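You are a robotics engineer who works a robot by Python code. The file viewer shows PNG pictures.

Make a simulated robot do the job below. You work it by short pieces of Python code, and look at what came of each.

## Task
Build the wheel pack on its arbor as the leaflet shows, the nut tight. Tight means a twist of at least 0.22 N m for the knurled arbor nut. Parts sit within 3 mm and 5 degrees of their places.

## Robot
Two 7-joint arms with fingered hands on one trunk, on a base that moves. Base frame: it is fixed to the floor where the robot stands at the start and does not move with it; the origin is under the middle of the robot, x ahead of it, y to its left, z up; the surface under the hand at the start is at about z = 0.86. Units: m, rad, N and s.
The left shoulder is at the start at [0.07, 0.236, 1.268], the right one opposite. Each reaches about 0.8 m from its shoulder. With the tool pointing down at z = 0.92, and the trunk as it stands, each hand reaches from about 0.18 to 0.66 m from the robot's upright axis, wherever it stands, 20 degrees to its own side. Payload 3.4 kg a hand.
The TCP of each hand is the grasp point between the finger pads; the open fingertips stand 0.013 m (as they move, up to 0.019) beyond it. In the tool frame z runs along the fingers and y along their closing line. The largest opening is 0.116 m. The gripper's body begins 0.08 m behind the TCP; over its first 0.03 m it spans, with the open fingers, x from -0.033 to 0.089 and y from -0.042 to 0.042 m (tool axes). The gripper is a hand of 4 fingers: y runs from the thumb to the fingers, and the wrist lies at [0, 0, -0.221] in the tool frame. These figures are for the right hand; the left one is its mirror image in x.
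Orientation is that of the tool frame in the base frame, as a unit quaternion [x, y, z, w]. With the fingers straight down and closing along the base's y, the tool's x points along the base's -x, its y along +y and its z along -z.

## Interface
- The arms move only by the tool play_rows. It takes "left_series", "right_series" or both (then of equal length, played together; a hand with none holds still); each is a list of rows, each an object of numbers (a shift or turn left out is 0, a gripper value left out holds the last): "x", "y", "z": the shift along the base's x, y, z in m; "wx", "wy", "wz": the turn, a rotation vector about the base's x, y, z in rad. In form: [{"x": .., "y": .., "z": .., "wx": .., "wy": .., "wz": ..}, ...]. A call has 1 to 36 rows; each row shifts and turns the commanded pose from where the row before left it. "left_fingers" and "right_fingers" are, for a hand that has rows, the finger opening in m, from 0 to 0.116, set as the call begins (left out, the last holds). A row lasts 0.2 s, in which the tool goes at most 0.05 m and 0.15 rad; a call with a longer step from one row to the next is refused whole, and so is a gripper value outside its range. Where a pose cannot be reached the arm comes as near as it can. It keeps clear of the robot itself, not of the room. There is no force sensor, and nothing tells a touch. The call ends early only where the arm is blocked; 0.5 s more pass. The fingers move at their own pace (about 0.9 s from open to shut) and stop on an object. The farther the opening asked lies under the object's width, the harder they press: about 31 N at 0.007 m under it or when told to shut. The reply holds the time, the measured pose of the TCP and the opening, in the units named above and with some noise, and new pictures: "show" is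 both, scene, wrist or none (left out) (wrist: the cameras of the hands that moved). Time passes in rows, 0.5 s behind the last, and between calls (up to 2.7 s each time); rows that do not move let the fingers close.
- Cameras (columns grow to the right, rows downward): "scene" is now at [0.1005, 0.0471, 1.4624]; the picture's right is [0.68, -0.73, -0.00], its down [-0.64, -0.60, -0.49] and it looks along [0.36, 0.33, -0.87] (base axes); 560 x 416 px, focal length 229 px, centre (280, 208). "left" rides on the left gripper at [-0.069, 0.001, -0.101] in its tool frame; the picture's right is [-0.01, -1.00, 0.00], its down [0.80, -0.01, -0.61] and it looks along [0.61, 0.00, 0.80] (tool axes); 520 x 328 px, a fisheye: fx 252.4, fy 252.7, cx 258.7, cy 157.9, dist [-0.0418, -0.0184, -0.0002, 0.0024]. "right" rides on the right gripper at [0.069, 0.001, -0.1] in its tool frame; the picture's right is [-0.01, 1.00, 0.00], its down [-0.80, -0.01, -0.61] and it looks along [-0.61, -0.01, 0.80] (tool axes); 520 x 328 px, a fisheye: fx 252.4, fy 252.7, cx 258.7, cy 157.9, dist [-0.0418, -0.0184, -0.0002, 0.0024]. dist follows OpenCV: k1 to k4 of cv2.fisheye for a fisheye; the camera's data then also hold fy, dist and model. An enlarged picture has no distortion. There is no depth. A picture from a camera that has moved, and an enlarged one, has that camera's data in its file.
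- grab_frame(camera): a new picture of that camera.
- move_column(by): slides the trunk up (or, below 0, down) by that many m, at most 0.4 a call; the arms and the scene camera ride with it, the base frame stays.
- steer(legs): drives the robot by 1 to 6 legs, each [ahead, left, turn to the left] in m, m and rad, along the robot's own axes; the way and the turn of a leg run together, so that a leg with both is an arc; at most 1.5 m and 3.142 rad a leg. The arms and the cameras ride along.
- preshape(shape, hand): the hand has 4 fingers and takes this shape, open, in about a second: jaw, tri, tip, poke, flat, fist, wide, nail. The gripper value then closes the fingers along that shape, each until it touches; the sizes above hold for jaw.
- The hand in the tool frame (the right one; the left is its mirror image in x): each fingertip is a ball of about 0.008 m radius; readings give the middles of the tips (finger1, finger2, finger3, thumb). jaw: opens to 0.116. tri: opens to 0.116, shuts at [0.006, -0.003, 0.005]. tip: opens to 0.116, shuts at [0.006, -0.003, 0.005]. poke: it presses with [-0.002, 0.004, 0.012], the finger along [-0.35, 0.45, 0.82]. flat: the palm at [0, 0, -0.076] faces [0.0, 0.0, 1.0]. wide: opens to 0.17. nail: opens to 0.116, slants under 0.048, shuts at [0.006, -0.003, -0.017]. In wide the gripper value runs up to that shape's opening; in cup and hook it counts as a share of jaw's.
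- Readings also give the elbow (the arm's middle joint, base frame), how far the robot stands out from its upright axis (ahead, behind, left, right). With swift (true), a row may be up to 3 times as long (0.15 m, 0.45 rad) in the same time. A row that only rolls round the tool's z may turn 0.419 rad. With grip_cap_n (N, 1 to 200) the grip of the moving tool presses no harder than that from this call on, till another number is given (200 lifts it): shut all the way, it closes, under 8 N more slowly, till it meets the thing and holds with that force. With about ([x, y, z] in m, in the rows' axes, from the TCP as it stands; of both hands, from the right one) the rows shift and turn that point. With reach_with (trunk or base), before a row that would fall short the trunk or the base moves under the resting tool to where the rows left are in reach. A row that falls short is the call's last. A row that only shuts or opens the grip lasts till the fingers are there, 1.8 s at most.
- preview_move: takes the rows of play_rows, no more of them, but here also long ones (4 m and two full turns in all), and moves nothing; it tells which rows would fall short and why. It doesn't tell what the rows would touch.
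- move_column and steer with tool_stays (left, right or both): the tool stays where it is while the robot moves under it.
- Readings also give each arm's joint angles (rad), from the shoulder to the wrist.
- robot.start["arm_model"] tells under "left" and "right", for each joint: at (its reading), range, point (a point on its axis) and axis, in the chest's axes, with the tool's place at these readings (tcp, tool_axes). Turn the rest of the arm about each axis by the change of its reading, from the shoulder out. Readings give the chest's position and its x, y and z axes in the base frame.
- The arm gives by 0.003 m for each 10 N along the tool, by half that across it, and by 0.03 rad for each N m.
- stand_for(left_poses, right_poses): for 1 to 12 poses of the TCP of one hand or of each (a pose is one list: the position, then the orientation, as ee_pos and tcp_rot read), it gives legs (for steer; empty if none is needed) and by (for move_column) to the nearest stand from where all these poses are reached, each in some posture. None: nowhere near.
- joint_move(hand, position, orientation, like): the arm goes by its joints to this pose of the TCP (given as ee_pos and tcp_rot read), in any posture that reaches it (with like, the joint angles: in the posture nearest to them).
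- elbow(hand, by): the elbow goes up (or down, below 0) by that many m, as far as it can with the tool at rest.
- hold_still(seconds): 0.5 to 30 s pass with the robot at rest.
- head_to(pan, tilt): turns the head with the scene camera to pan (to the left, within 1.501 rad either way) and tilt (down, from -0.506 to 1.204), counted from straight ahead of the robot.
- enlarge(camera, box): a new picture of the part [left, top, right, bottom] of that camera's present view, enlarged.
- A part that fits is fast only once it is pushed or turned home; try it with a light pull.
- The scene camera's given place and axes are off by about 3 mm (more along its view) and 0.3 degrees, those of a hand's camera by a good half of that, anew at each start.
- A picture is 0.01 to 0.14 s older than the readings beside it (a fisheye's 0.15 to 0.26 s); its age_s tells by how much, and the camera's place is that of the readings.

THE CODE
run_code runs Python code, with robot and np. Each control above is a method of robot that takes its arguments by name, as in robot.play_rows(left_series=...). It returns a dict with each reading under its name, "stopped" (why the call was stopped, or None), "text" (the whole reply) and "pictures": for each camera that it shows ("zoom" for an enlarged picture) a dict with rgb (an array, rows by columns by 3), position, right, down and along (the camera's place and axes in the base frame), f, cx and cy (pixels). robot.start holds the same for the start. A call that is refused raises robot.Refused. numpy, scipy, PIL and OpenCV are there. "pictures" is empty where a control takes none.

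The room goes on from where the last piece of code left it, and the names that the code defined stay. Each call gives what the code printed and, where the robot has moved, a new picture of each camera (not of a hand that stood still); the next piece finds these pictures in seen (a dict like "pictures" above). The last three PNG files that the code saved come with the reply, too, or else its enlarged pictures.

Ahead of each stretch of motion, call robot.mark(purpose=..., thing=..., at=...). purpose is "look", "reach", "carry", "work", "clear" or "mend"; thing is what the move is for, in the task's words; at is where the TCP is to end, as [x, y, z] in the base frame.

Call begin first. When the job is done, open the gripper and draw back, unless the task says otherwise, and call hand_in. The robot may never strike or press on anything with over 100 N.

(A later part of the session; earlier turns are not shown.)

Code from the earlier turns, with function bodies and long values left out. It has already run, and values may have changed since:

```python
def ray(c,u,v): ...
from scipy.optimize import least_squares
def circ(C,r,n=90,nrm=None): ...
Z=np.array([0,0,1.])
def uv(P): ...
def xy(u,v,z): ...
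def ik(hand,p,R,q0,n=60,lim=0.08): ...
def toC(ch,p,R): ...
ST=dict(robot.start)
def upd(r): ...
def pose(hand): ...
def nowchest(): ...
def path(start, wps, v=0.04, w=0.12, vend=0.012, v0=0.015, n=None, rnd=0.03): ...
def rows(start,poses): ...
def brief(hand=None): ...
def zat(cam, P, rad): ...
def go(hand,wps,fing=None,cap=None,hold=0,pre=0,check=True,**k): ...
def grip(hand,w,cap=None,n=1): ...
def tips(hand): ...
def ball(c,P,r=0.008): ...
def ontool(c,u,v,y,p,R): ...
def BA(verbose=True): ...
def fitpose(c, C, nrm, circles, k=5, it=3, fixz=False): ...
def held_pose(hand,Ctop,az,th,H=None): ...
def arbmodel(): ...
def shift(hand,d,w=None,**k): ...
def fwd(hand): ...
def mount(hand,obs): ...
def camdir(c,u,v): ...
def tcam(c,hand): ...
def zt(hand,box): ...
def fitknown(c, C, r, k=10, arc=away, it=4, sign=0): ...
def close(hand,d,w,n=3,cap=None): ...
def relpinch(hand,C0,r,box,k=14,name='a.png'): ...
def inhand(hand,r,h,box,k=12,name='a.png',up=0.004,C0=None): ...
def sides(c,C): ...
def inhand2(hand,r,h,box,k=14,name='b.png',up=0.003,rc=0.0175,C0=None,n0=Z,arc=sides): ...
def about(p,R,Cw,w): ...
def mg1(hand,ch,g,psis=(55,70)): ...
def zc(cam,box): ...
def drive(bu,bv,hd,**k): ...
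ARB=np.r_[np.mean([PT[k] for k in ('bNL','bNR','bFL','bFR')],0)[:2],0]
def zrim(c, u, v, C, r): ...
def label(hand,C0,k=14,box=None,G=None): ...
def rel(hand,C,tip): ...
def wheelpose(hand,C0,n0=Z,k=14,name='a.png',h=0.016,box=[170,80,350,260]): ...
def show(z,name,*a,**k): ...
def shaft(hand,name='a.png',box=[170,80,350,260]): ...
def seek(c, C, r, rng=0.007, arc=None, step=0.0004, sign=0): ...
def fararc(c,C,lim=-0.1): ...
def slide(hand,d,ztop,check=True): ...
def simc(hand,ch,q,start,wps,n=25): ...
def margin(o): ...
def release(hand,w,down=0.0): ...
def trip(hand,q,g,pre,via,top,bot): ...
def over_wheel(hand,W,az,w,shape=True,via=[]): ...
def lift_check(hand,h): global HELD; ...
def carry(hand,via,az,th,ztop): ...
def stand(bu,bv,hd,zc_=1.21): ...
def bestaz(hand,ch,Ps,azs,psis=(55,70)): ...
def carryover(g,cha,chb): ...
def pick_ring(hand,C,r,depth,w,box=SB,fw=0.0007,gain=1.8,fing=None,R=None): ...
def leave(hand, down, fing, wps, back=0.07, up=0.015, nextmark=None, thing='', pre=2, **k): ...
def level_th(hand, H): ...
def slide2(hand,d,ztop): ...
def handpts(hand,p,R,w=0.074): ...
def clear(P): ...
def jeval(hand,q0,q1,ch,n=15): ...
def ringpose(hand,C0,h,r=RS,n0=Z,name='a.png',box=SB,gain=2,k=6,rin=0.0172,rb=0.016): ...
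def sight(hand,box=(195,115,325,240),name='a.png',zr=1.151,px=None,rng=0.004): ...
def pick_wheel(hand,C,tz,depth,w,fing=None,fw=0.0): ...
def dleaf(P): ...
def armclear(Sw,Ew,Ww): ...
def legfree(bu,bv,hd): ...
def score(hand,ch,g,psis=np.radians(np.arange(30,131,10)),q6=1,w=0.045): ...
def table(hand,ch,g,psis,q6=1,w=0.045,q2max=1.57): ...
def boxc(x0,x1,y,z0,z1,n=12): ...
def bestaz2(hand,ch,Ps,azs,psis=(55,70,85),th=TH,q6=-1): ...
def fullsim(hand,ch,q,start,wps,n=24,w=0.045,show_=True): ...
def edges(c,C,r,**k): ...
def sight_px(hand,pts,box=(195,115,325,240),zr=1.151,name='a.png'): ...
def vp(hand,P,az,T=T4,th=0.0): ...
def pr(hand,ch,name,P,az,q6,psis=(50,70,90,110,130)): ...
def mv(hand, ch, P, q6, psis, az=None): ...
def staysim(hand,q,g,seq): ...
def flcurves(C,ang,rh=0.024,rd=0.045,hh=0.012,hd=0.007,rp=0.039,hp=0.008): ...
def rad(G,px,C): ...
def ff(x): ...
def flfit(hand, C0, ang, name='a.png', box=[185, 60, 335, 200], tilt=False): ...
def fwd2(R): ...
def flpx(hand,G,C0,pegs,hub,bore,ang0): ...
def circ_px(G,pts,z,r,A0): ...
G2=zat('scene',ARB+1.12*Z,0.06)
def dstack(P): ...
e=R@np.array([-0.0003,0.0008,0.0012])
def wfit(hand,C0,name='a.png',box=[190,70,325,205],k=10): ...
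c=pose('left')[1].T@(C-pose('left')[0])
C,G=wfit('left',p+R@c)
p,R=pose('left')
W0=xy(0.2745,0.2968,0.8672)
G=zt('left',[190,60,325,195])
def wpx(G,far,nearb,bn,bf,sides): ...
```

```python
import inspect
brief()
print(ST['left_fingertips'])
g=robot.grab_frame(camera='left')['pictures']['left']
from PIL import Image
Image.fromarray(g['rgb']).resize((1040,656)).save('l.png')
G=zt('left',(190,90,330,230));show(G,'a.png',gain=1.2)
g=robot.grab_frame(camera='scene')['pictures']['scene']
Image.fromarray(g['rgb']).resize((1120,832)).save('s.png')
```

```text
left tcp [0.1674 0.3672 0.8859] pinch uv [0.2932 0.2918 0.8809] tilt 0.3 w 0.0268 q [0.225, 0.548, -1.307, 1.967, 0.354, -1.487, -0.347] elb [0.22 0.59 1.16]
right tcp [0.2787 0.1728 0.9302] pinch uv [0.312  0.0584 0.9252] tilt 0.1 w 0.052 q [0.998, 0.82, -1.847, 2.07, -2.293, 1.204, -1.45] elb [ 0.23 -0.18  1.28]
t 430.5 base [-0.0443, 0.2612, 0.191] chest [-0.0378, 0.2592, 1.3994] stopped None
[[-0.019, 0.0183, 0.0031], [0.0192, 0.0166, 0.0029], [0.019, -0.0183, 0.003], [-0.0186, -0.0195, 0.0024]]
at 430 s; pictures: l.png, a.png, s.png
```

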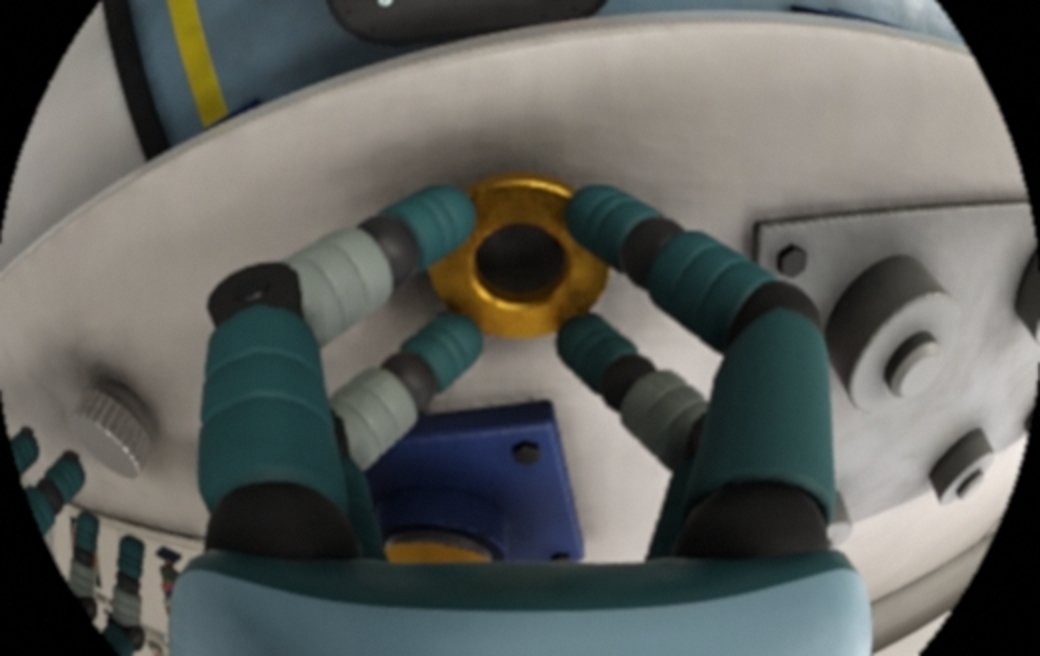

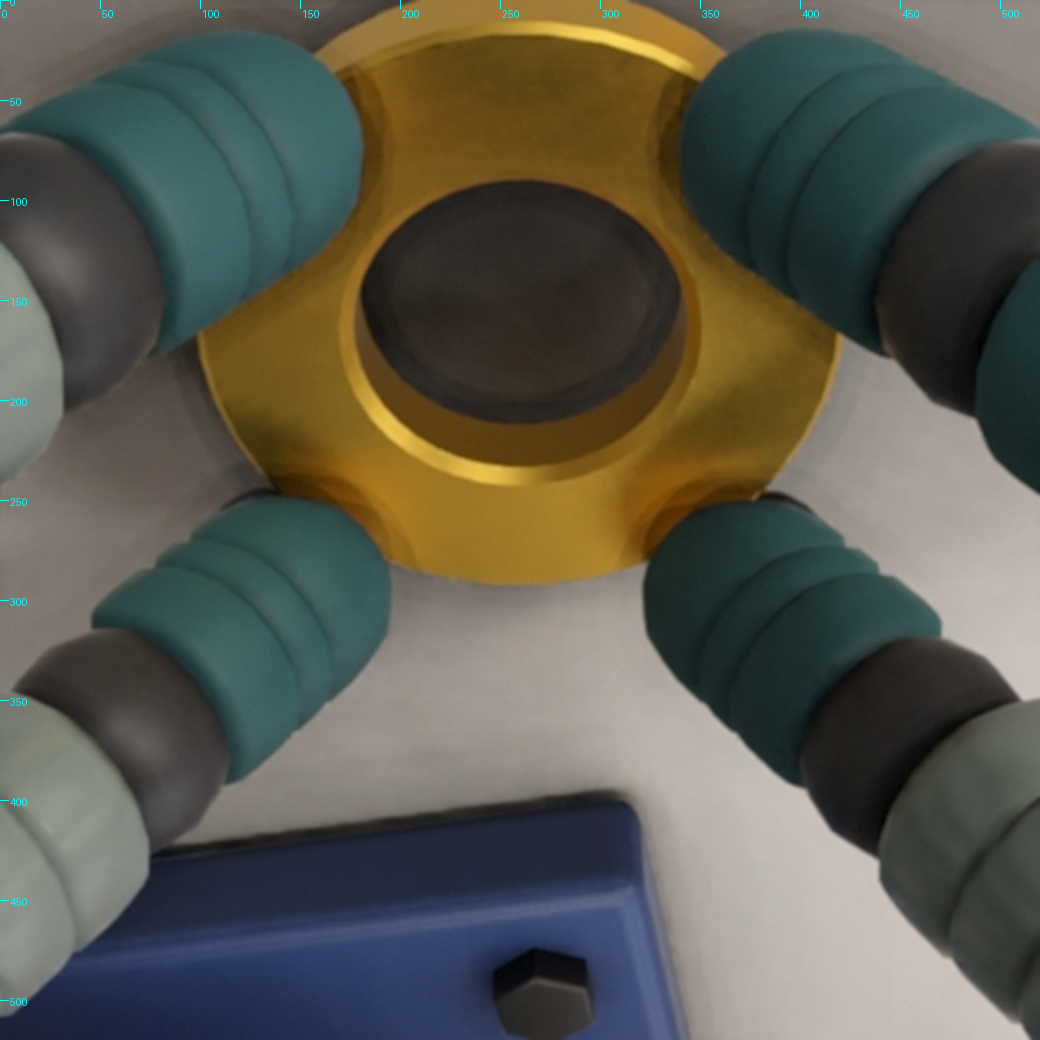

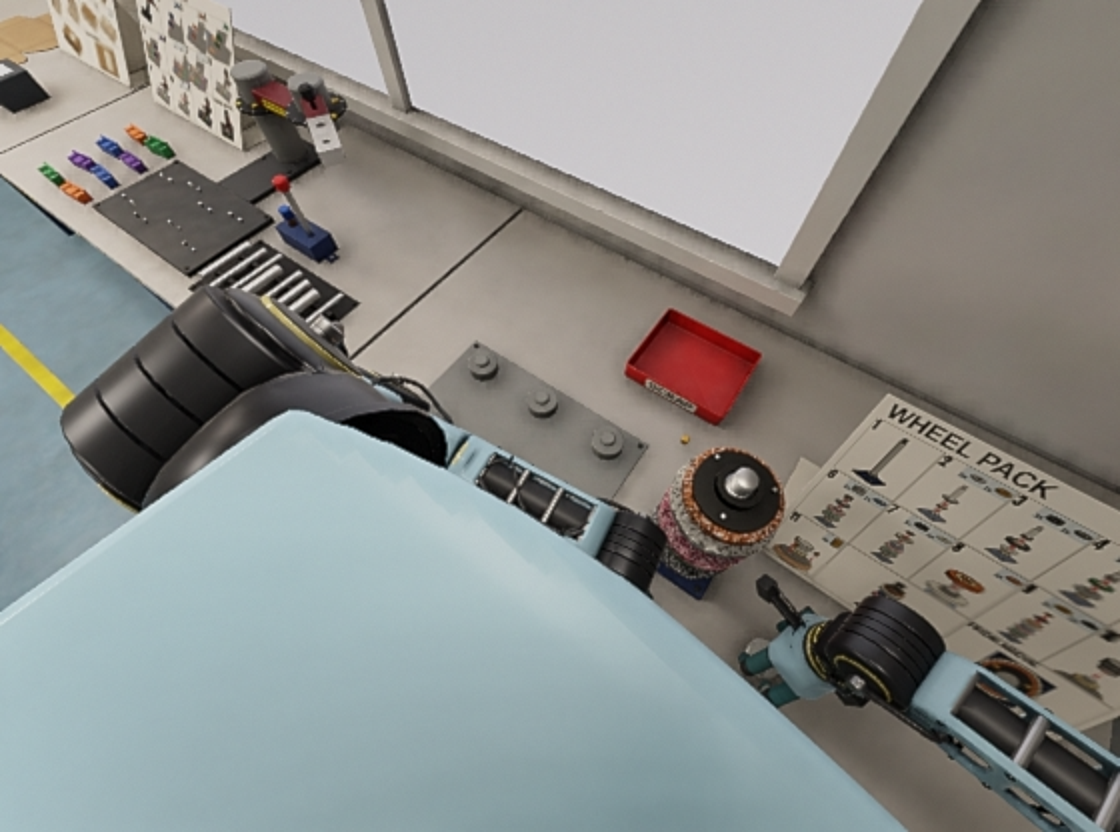

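```python
G0=zt('left',(190,80,330,220));f0=np.array(ST['left_fingertips'])
upd(robot.hold_still(seconds=3));brief('left')
G1=zt('left',(190,80,330,220));print(np.array(ST['left_fingertips'])-f0)
import cv2
def brass(G):
    a=G['rgb'].astype(float);return (a[...,0]-a[...,2])/(a.sum(2)+30)
m0,m1=brass(G0),brass(G1)
for m in (m0,m1):
    k=m>0.2;ys,xs=np.nonzero(k);print(k.sum(),xs.mean(),ys.mean(),ys.min(),ys.max(),xs.min(),xs.max())
print(cv2.phaseCorrelate(m0.clip(0.05,0.3),m1.clip(0.05,0.3)))
show(G1,'a.png',gain=1.2)
Image.fromarray(np.clip(128+3*(G1['rgb'].astype(int)-G0['rgb'].astype(int)),0,255).astype(np.uint8)).resize((1040,1040)).save('d.png')
```

```text
left tcp [0.1675 0.3673 0.8859] pinch uv [0.2933 0.2918 0.8809] tilt 0.3 w 0.0268 q [0.225, 0.548, -1.307, 1.967, 0.354, -1.487, -0.347] elb [0.22 0.59 1.16]
t 433.5 base [-0.0443, 0.2612, 0.191] chest [-0.0377, 0.2592, 1.3994] stopped None
[[0. 0. 0.]
 [0. 0. 0.]
 [0. 0. 0.]
 [0. 0. 0.]]
47113 259.3643792583788 191.52437756033368 33 330 99 419
46904 259.3441710728296 190.92064642674399 33 330 99 419
((0.040427968469373354, -0.4840799010796104), 0.9351277948967539)
at 433 s; pictures: scene, a.png, d.png
```

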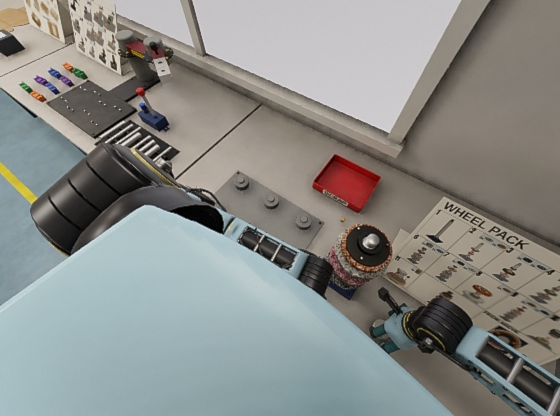

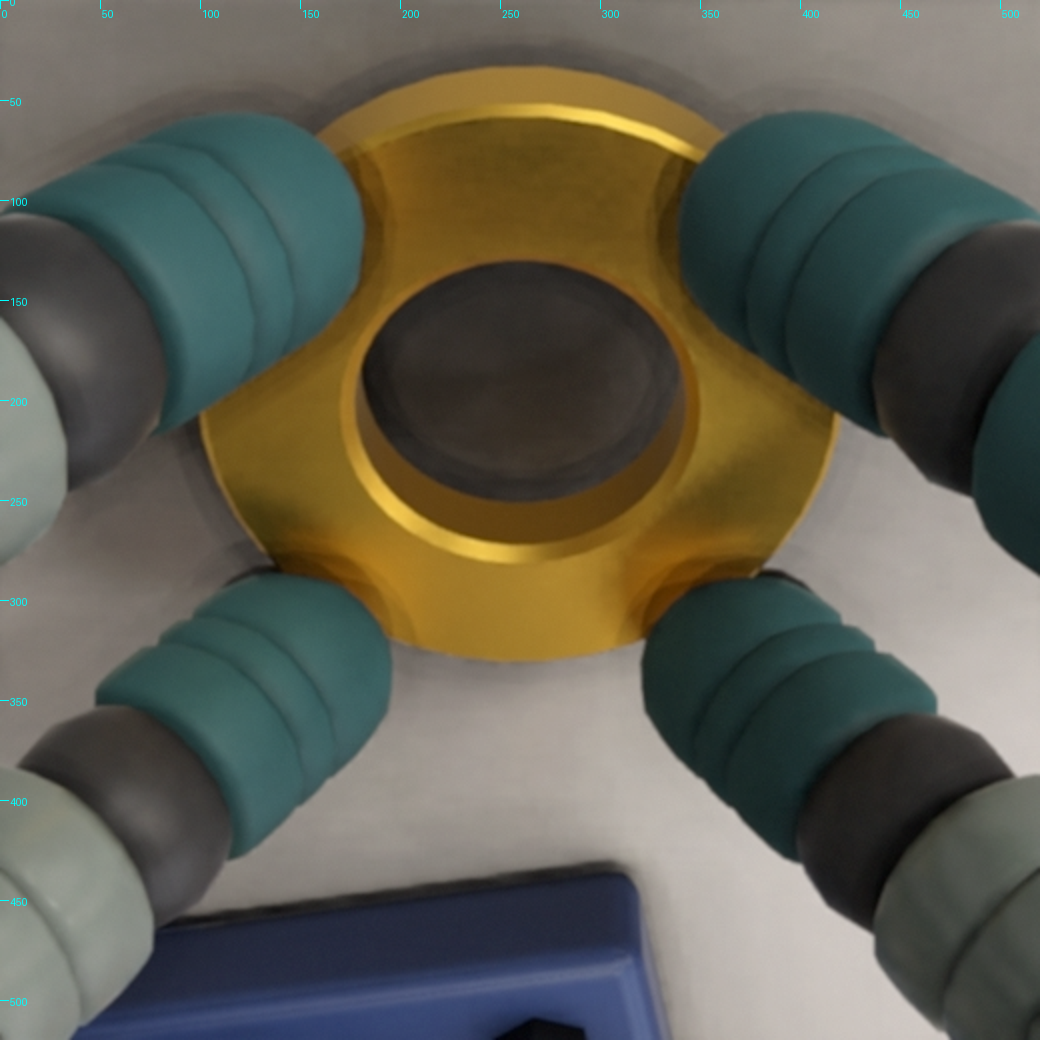

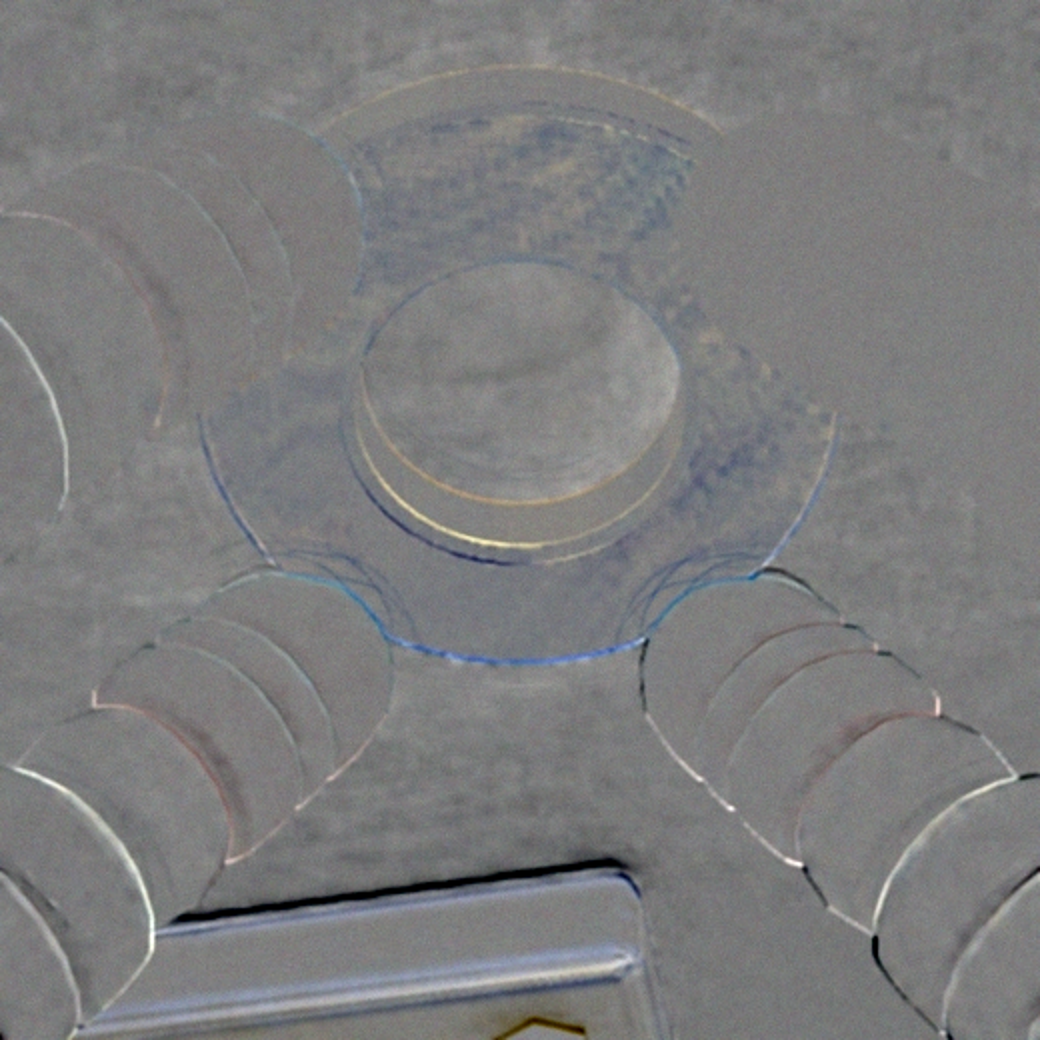

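```python
upd(robot.hold_still(seconds=4));brief('left');print(ST['left_fingertips'])
G2=zt('left',(190,80,330,220))
m2=brass(G2)
for m in (m1,m2):
    k=m>0.2;ys,xs=np.nonzero(k);print(k.sum(),xs.mean(),ys.mean(),ys.min(),ys.max(),xs.min(),xs.max())
print(cv2.phaseCorrelate(m1.clip(0.05,0.3),m2.clip(0.05,0.3)))
Image.fromarray(np.clip(128+3*(G2['rgb'].astype(int)-G1['rgb'].astype(int)),0,255).astype(np.uint8)).resize((1040,1040)).save('d.png')
```

```text
left tcp [0.1675 0.3673 0.8859] pinch uv [0.2933 0.2918 0.8809] tilt 0.3 w 0.0268 q [0.225, 0.548, -1.307, 1.967, 0.354, -1.487, -0.347] elb [0.22 0.59 1.16]
t 437.5 base [-0.0443, 0.2612, 0.191] chest [-0.0377, 0.2592, 1.3994] stopped None
[[-0.019, 0.0183, 0.0031], [0.0192, 0.0166, 0.0029], [0.019, -0.0183, 0.003], [-0.0186, -0.0195, 0.0024]]
46904 259.3441710728296 190.92064642674399 33 330 99 419
46915 259.3559415965043 190.9331343919855 33 330 99 419
((0.003032366740796988, 0.005361457334458919), 0.9726001312024167)
at 437 s; pictures: scene, d.png
```

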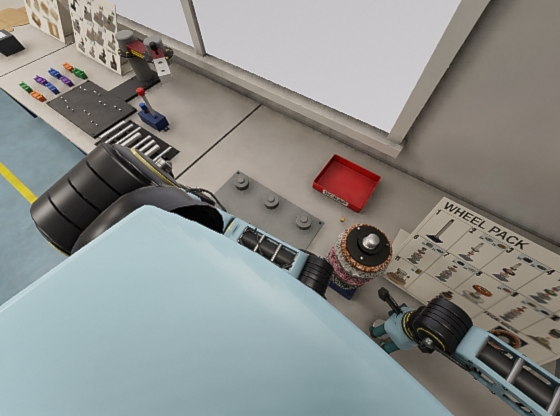

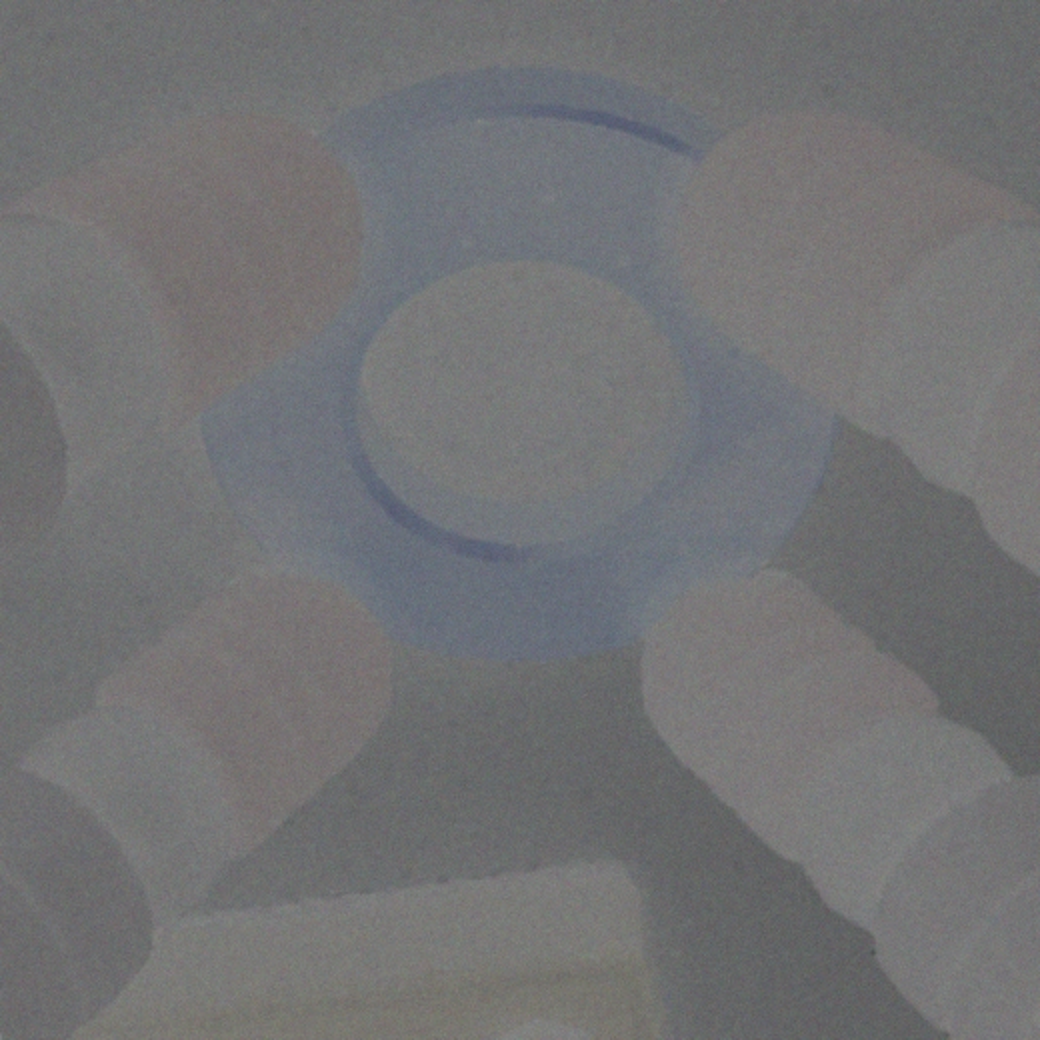

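```python
p,R=pose('left')
HELD=dict(c=np.array([-0.0009,-0.0007,0.010]),h=0.0065,r=0.024)
C=p+R@HELD['c'];print(uv(C))
wps=[held_pose('left',C+0.10*Z,-3.35,0),held_pose('left',xy(0.30,0.295,1.175),-3.0,0),held_pose('left',np.r_[ARB[:2],1.168],-2.6,0)]
print(fullsim('left',nowchest(),np.array(ST['left_joint angles']),(p,R),wps))
st=pose('left');rw=rows(st,path(st,wps,v=0.03,v0=0.006,vend=0.008,rnd=0.04));print(len(rw));print(robot.preview_move(left_series=rw)['text'])
```

```text
[0.274  0.2966 0.8759]
  marg/ok/q2max (0.03, True, 0.58) min|q6| 1.50 clear 0.060 at 2 elbow v 0.52 [ 1.12  0.37 -1.17  2.03  1.28 -1.95  0.62]
[ 1.12497331  0.36761886 -1.16748837  2.02718557  1.27872645 -1.94502573  0.62065071]
17
every row is in reach
left fingertips at the last pose, as now bent (base frame): [[0.306, 0.325, 1.176], [0.33, 0.354, 1.176], [0.304, 0.377, 1.176], [0.278, 0.349, 1.176]]
at 437 s; pictures: scene
```

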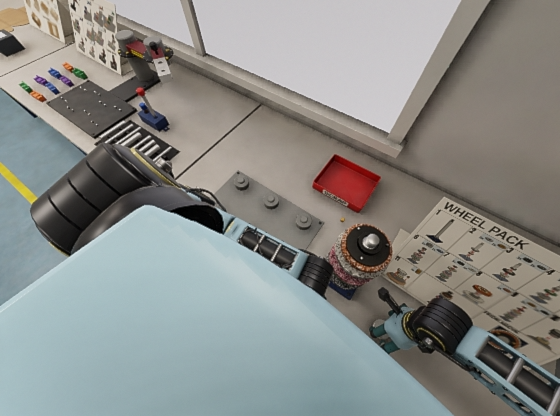

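```python
q=np.array(ST['left_joint angles']);ch=nowchest()
for p_,R_ in path(pose('left'),wps,n=16,rnd=0.04):
    q,ok=ik('left',*toC(ch,p_,R_),q,lim=0.03);print(uv(p_).round(3),q.round(2),ok, round(dstack(handpts('left',p_,R_,w=0.05)),3))
print([j['range'] for j in robot.start['arm_model']['left']['joints']] if 'joints' in robot.start['arm_model']['left'] else robot.start['arm_model']['left'])
```

```text
[0.275 0.296 0.9  ] [ 0.23  0.56 -1.3   2.01  0.37 -1.52 -0.34] True 0.032
[0.275 0.296 0.923] [ 0.24  0.57 -1.28  2.08  0.39 -1.59 -0.33] True 0.032
[0.275 0.296 0.954] [ 0.26  0.58 -1.26  2.18  0.42 -1.68 -0.31] True 0.032
[0.276 0.296 0.987] [ 0.28  0.57 -1.22  2.27  0.47 -1.79 -0.28] True 0.031
[0.279 0.296 1.02 ] [ 0.3   0.55 -1.17  2.34  0.52 -1.9  -0.22] True 0.03
[0.284 0.295 1.052] [ 0.4   0.53 -1.16  2.4   0.63 -1.98 -0.1 ] True 0.028
[0.288 0.295 1.085] [ 0.62  0.56 -1.24  2.44  0.85 -1.97  0.12] True 0.024
[0.292 0.295 1.117] [ 0.79  0.55 -1.24  2.47  1.04 -1.97  0.28] True 0.017
[0.296 0.295 1.15 ] [ 0.94  0.54 -1.22  2.48  1.21 -1.98  0.41] True 0.024
[0.306 0.291 1.173] [ 1.03  0.52 -1.19  2.45  1.33 -1.98  0.5 ] True 0.034
[0.324 0.281 1.183] [ 1.08  0.49 -1.17  2.38  1.36 -1.98  0.55] True 0.012
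[0.347 0.267 1.182] [ 1.09  0.46 -1.17  2.28  1.34 -1.97  0.57] True 0.0
[0.366 0.256 1.18 ] [ 1.1   0.43 -1.17  2.19  1.32 -1.96  0.59] True 0.0
[0.382 0.247 1.179] [ 1.11  0.4  -1.17  2.12  1.3  -1.95  0.6 ] True 0.012
[0.393 0.24  1.178] [ 1.12  0.38 -1.17  2.06  1.29 -1.95  0.61] True 0.025
[0.4   0.236 1.178] [ 1.13  0.37 -1.17  2.03  1.28 -1.94  0.62] True 0.031
{'at': [0.67527, 2.34049, -0.04433, 2.23437, -0.636, 1.70868, -1.13516], 'range': [[-1.15192, 2.96706], [-0.40143, 2.56563], [-2.56563, 2.56563], [0.03491, 2.51327], [-2.86234, 2.86234], [-2.00713, 2.00713], [-3.00197, 3.00197]], 'point': [[0.0678, 0.1674, 0.0004], [0.0678, 0.2343, 0.0005], [0.032, 0.2931, 0.0451], [-0.0285, 0.4313, 0.1664], [0.0629, 0.4074, 0.2028], [0.2482, 0.3211, 0.2314], [0.2483, 0.3212, 0.1764]], 'axis': [[0.0, -1.0, -0.0014], [0.7795, -0.0009, 0.6265], [0.4359, -0.7174, -0.5434], [0.4149, 0.696, -0.586], [-0.8977, 0.4182, -0.1388], [0.4219, 0.9066, 0.0027], [-0.0024, -0.0018, 1.0]], 'slides': [False, False, False, False, False, False, False], 'tcp': [0.2487, 0.3215, 0.01], 'tool_axes': [[-1.0, 0.0, -0.0024], [0.0, 1.0, 0.0018], [0.0024, 0.0018, -1.0]]}
at 437 s; pictures: none, as the robot has not moved
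```

```python
robot.mark(purpose='carry',thing='washer',at=held_pose('left',np.r_[ARB[:2],1.136],-2.6,0)[0].tolist())
shift('left',[0,0,0.04],v=0.02,v0=0.008,vend=0.012)
G3=zt('left',(190,80,330,220));m3=brass(G3);k=m3>0.2;ys,xs=np.nonzero(k);print(k.sum(),xs.mean(),ys.mean(),ys.min(),ys.max(),xs.min(),xs.max())
sh=cv2.phaseCorrelate(m2.clip(0.05,0.3),m3.clip(0.05,0.3));print(sh,ST['left_fingertips'])
if np.hypot(*sh[0])<2 and abs(xs.max()-xs.min()-320)<4:
    go('left',wps,v=0.028,v0=0.01,vend=0.008,rnd=0.04,hold=1)
brief('left');print(ST['left_fingertips'])
G=zt('left',(190,80,330,220));show(G,'a.png',gain=1.2)
S=zat('scene',np.r_[ARB[:2],1.15],0.07);show(S,'b.png',gain=1.3)
```

```text
45153 259.5940247602596 190.92299514982392 34 330 101 418
((0.02091261892945795, 0.16166650730718857), 0.6498658923269534) [[-0.019, 0.0183, 0.0031], [0.0192, 0.0166, 0.0029], [0.019, -0.0183, 0.003], [-0.0186, -0.0195, 0.0024]]
left tcp [0.3071 0.3467 1.175 ] pinch uv [0.417  0.242  1.1699] tilt 0.3 w 0.0256 q [1.367, 0.422, -1.4, 2.025, 1.442, -1.728, 0.677] elb [0.41 0.54 1.35]
t 442.5 base [-0.0443, 0.2612, 0.191] chest [-0.037, 0.2612, 1.4016] stopped None
[[-0.019, 0.017, 0.0035], [0.0193, 0.0152, 0.0032], [0.019, -0.0183, 0.003], [-0.0185, -0.0184, 0.0024]]
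at 443 s; pictures: scene, left, a.png, b.png
```

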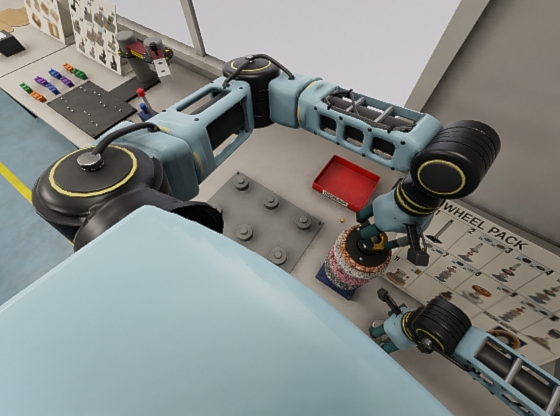

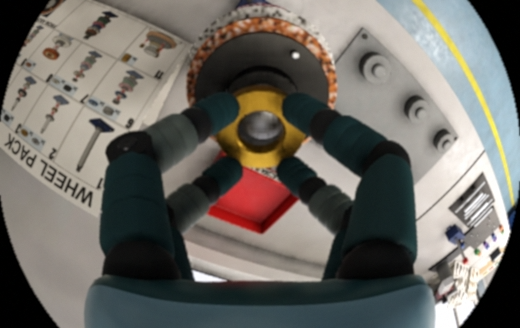

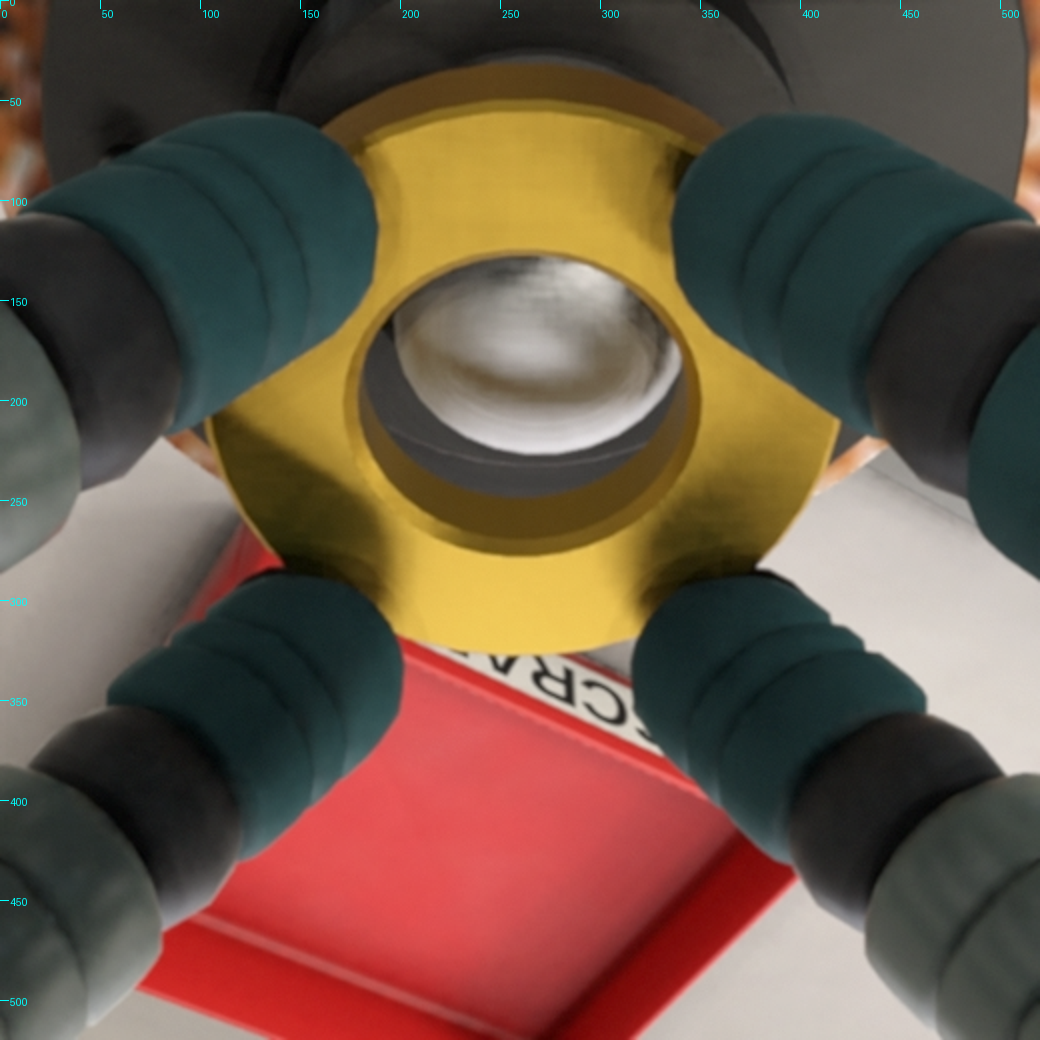

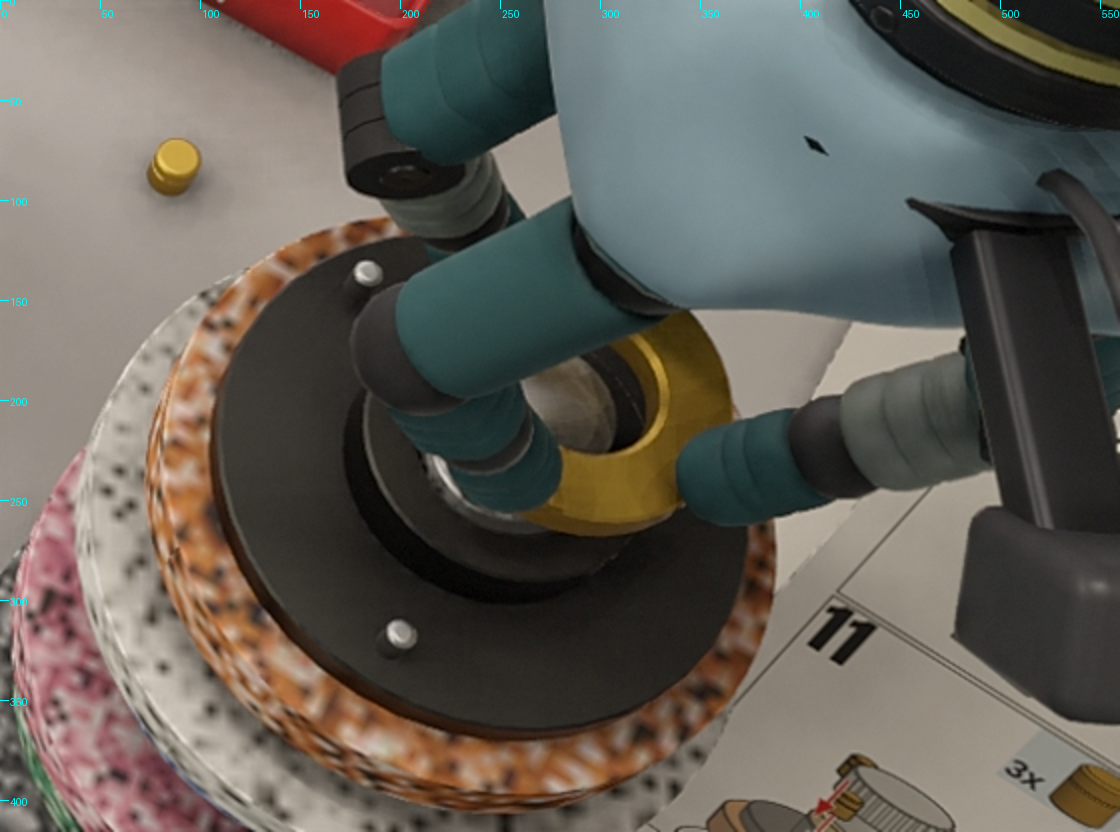

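```python
h=lambda L:[(a/2,b/2) for a,b in L]
p,R=pose('left');W0=p+R@HELD['c']
Cw=wpx(G,h([(520,655),(440,647),(600,648)]),h([(520,62),(420,78),(640,84)]),h([(525,255),(440,277),(620,282)]),h([(525,498),(440,478),(610,478)]),h([(206,420),(840,425),(240,510),(800,510)]))
HELD['c']=R.T@(Cw-p)
pts=h([(535,455),(450,432),(620,432),(403,372),(395,320),(678,378)])
for zr in (1.149,1.151,1.153):
    A,f=circ_px(G,pts,zr,0.0115,ARB);print(zr,uv(A),(f*1e3).round(2),'d uv',(uv(A)-uv(Cw))*1e3)
A,f=circ_px(G,pts,1.151,0.0115,ARB)
show(G,'a.png',curves=[circ(A,0.0115),circ(Cw,0.024),circ(Cw-0.0065*Z,0.0125),circ(np.r_[A[:2],1.1295],0.025)],gain=1.2)
G4=zt('left',(180,40,340,170));show(G4,'b.png',curves=[circ(np.r_[A[:2],1.1295],0.025),circ(np.r_[A[:2],1.116],0.0467)],gain=1.6)
```

```text
[-1.1 -0.7 11.1] [0.3994 0.2323 1.1639] [ 0.12  0.24  0.26 -0.06  0.07  0.05 -0.29  0.22  0.18  0.07 -0.3  -0.46 -0.25 -0.47 -0.43 -0.16]
1.149 [0.4008 0.2348 1.149 ] [-0.24  0.15 -0.11  0.19  0.41  0.78] d uv [  1.4   2.5 -14.9]
1.151 [0.3996 0.2341 1.151 ] [-0.19  0.17 -0.16  0.12  0.25  0.6 ] d uv [  0.2   1.8 -12.9]
1.153 [0.3985 0.2334 1.153 ] [-0.14  0.2  -0.19  0.06  0.1   0.42] d uv [ -0.9   1.1 -10.9]
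at 443 s; pictures: a.png, b.png
```

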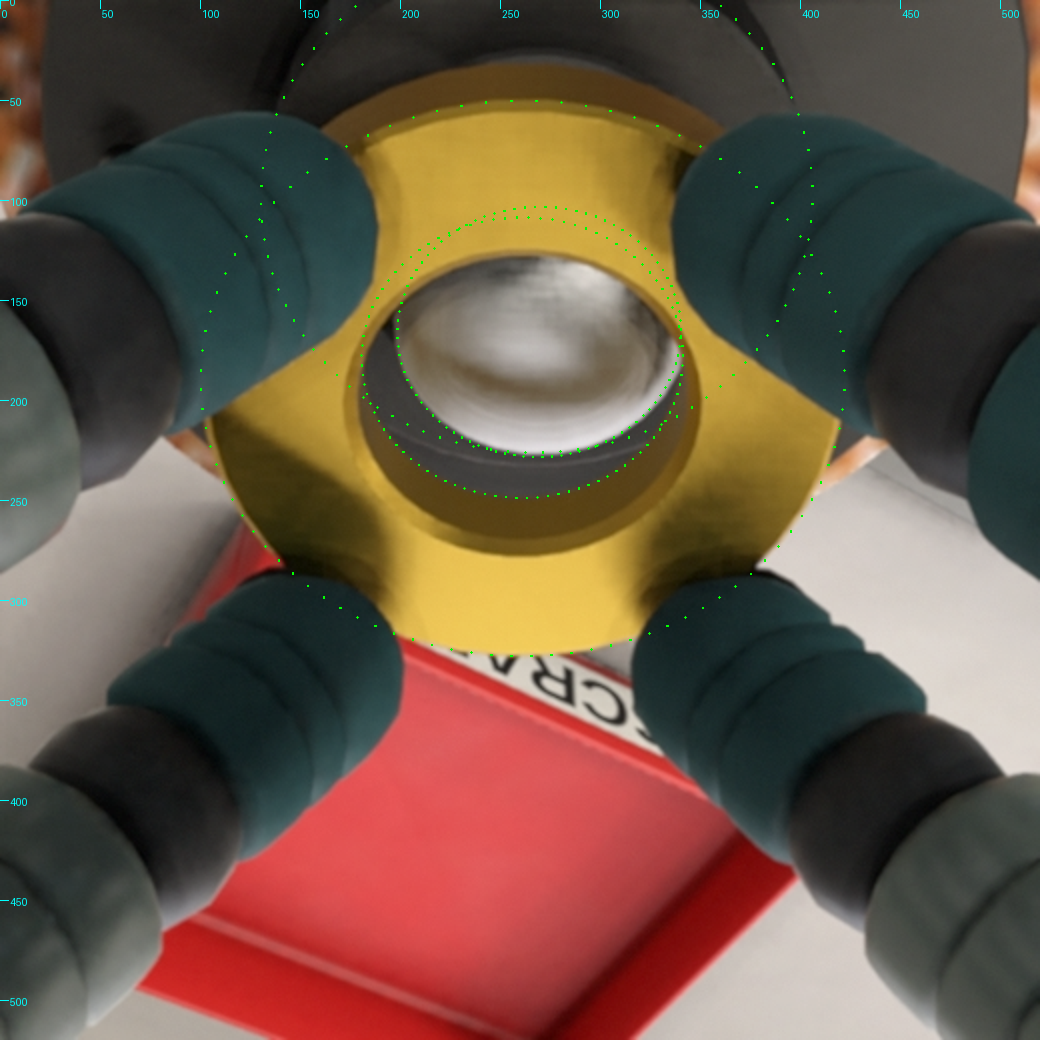

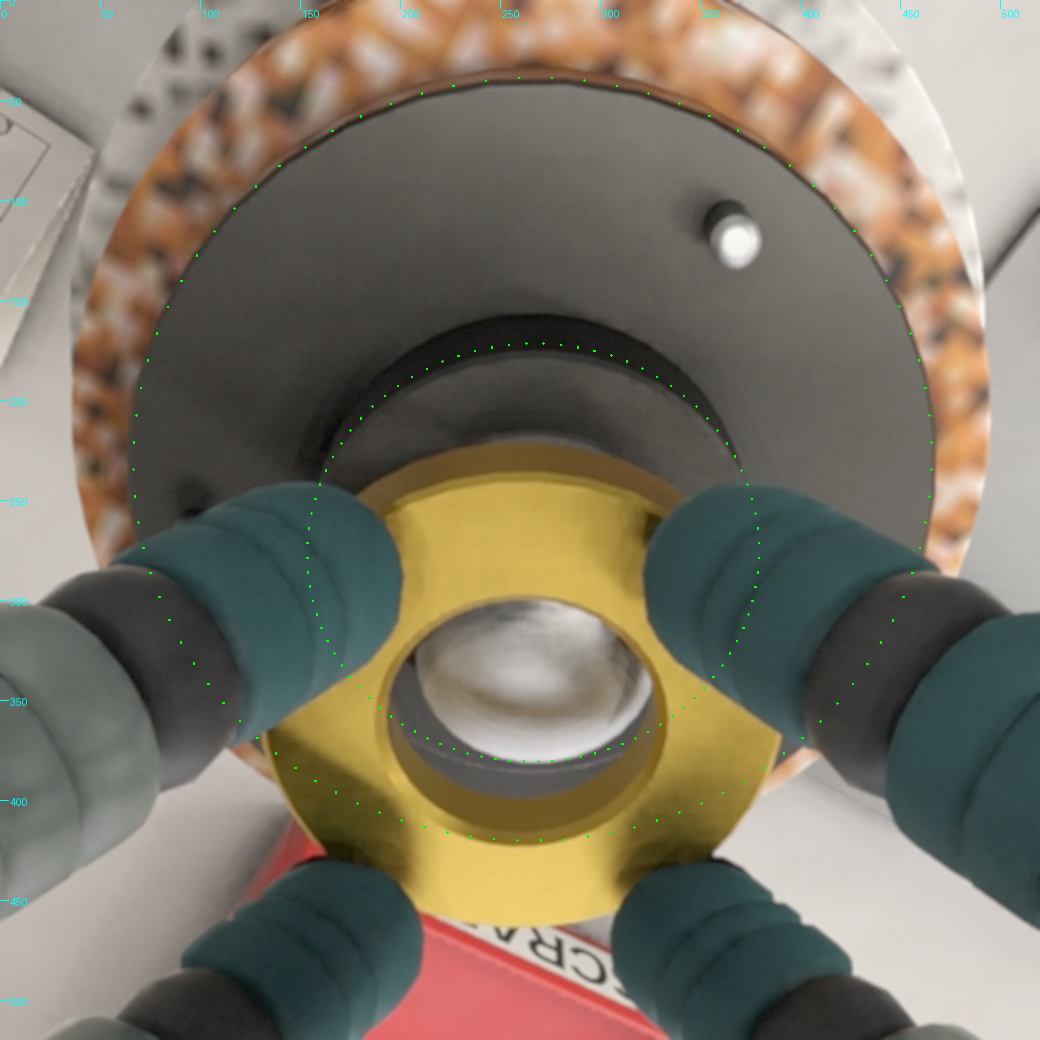

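```python
d=A-Cw;d[2]=-0.0045
shift('left',d,v=0.005,v0=0.005,vend=0.004,hold=1)
brief('left');print(ST['left_fingertips'])
G=zt('left',(190,80,330,220));p,R=pose('left');Cw=p+R@HELD['c']
show(G,'a.png',curves=[circ(Cw,0.024),circ(Cw-0.0065*Z,0.0125)],gain=1.2);print(uv(Cw))
```

```text
left tcp [0.3065 0.3492 1.1716] pinch uv [0.4172 0.2446 1.1665] tilt 0.2 w 0.0256 q [1.361, 0.428, -1.403, 2.026, 1.433, -1.721, 0.674] elb [0.41 0.54 1.35]
t 443.3 base [-0.0443, 0.2612, 0.191] chest [-0.037, 0.2613, 1.4016] stopped None
[[-0.019, 0.017, 0.0035], [0.0193, 0.0152, 0.0032], [0.019, -0.0183, 0.003], [-0.0185, -0.0184, 0.0024]]
[0.3996 0.2348 1.1605]
at 443 s; pictures: scene, left, a.png
```

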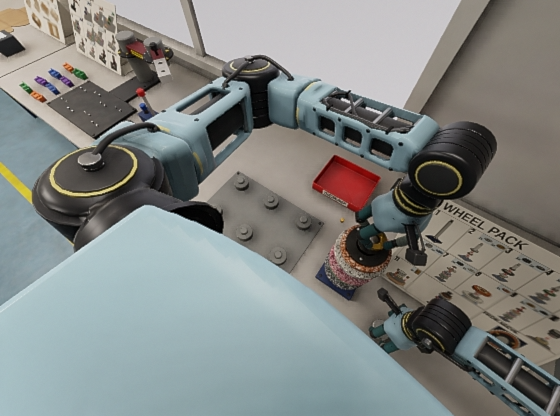

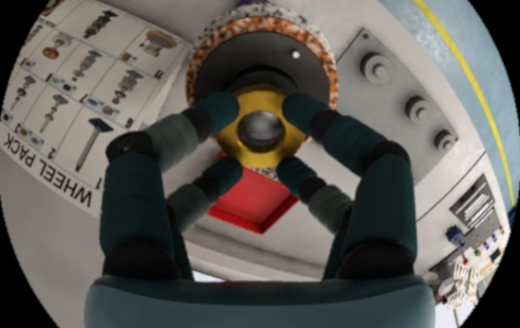

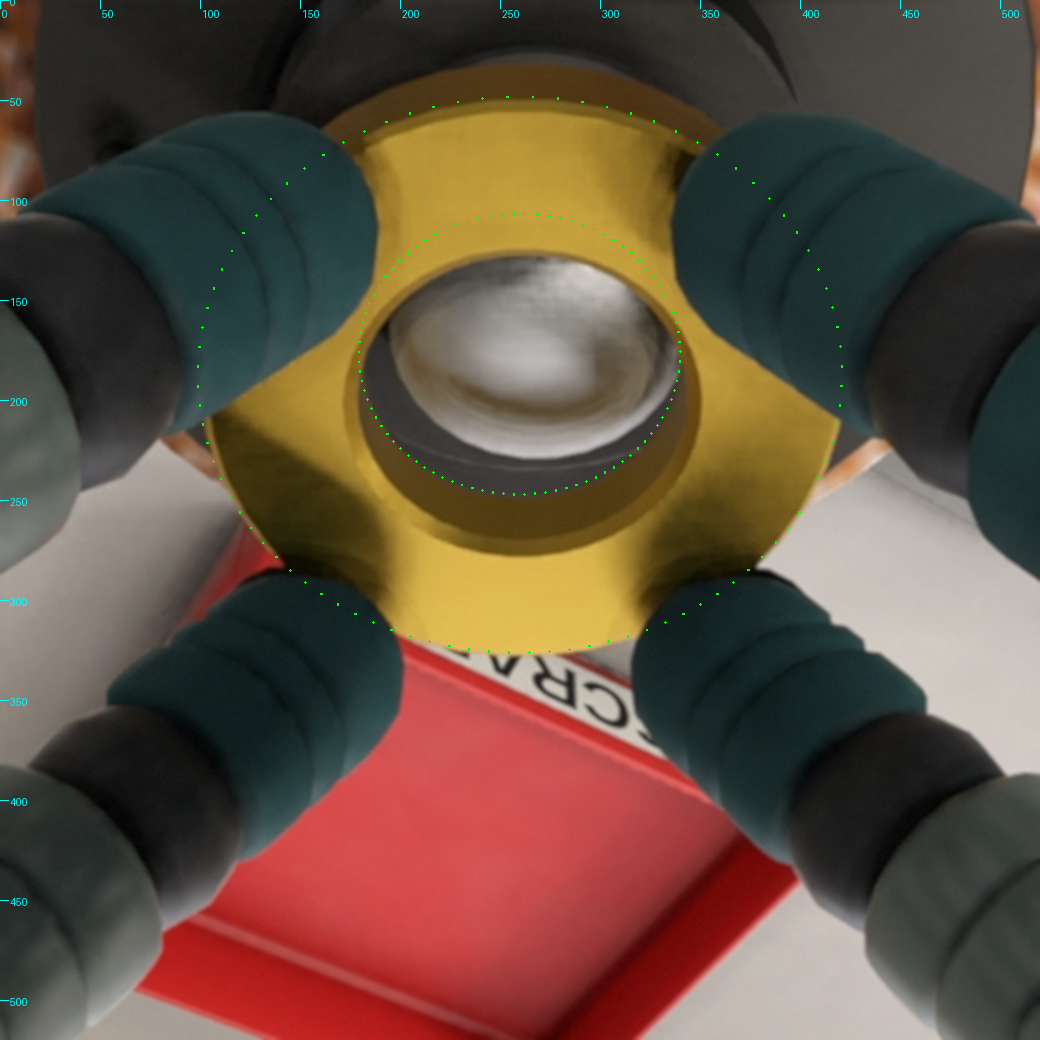

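```python
upd(robot.hold_still(seconds=0.6));brief('left')
G=zt('left',(225,95,295,165));p,R=pose('left');Cw=p+R@HELD['c']
show(G,'a.png',curves=[circ(Cw-0.0065*Z,0.0125)],gain=1.4);print(uv(Cw))
G4=zt('left',(180,40,340,170));show(G4,'b.png',gain=1.6)
```

```text
left tcp [0.3066 0.3493 1.1714] pinch uv [0.4173 0.2446 1.1663] tilt 0.2 w 0.0256 q [1.361, 0.428, -1.405, 2.026, 1.433, -1.721, 0.674] elb [0.41 0.54 1.35]
t 443.9 base [-0.0443, 0.2612, 0.191] chest [-0.037, 0.2612, 1.4016] stopped None
[0.3997 0.2349 1.1603]
at 444 s; pictures: scene, a.png, b.png
```

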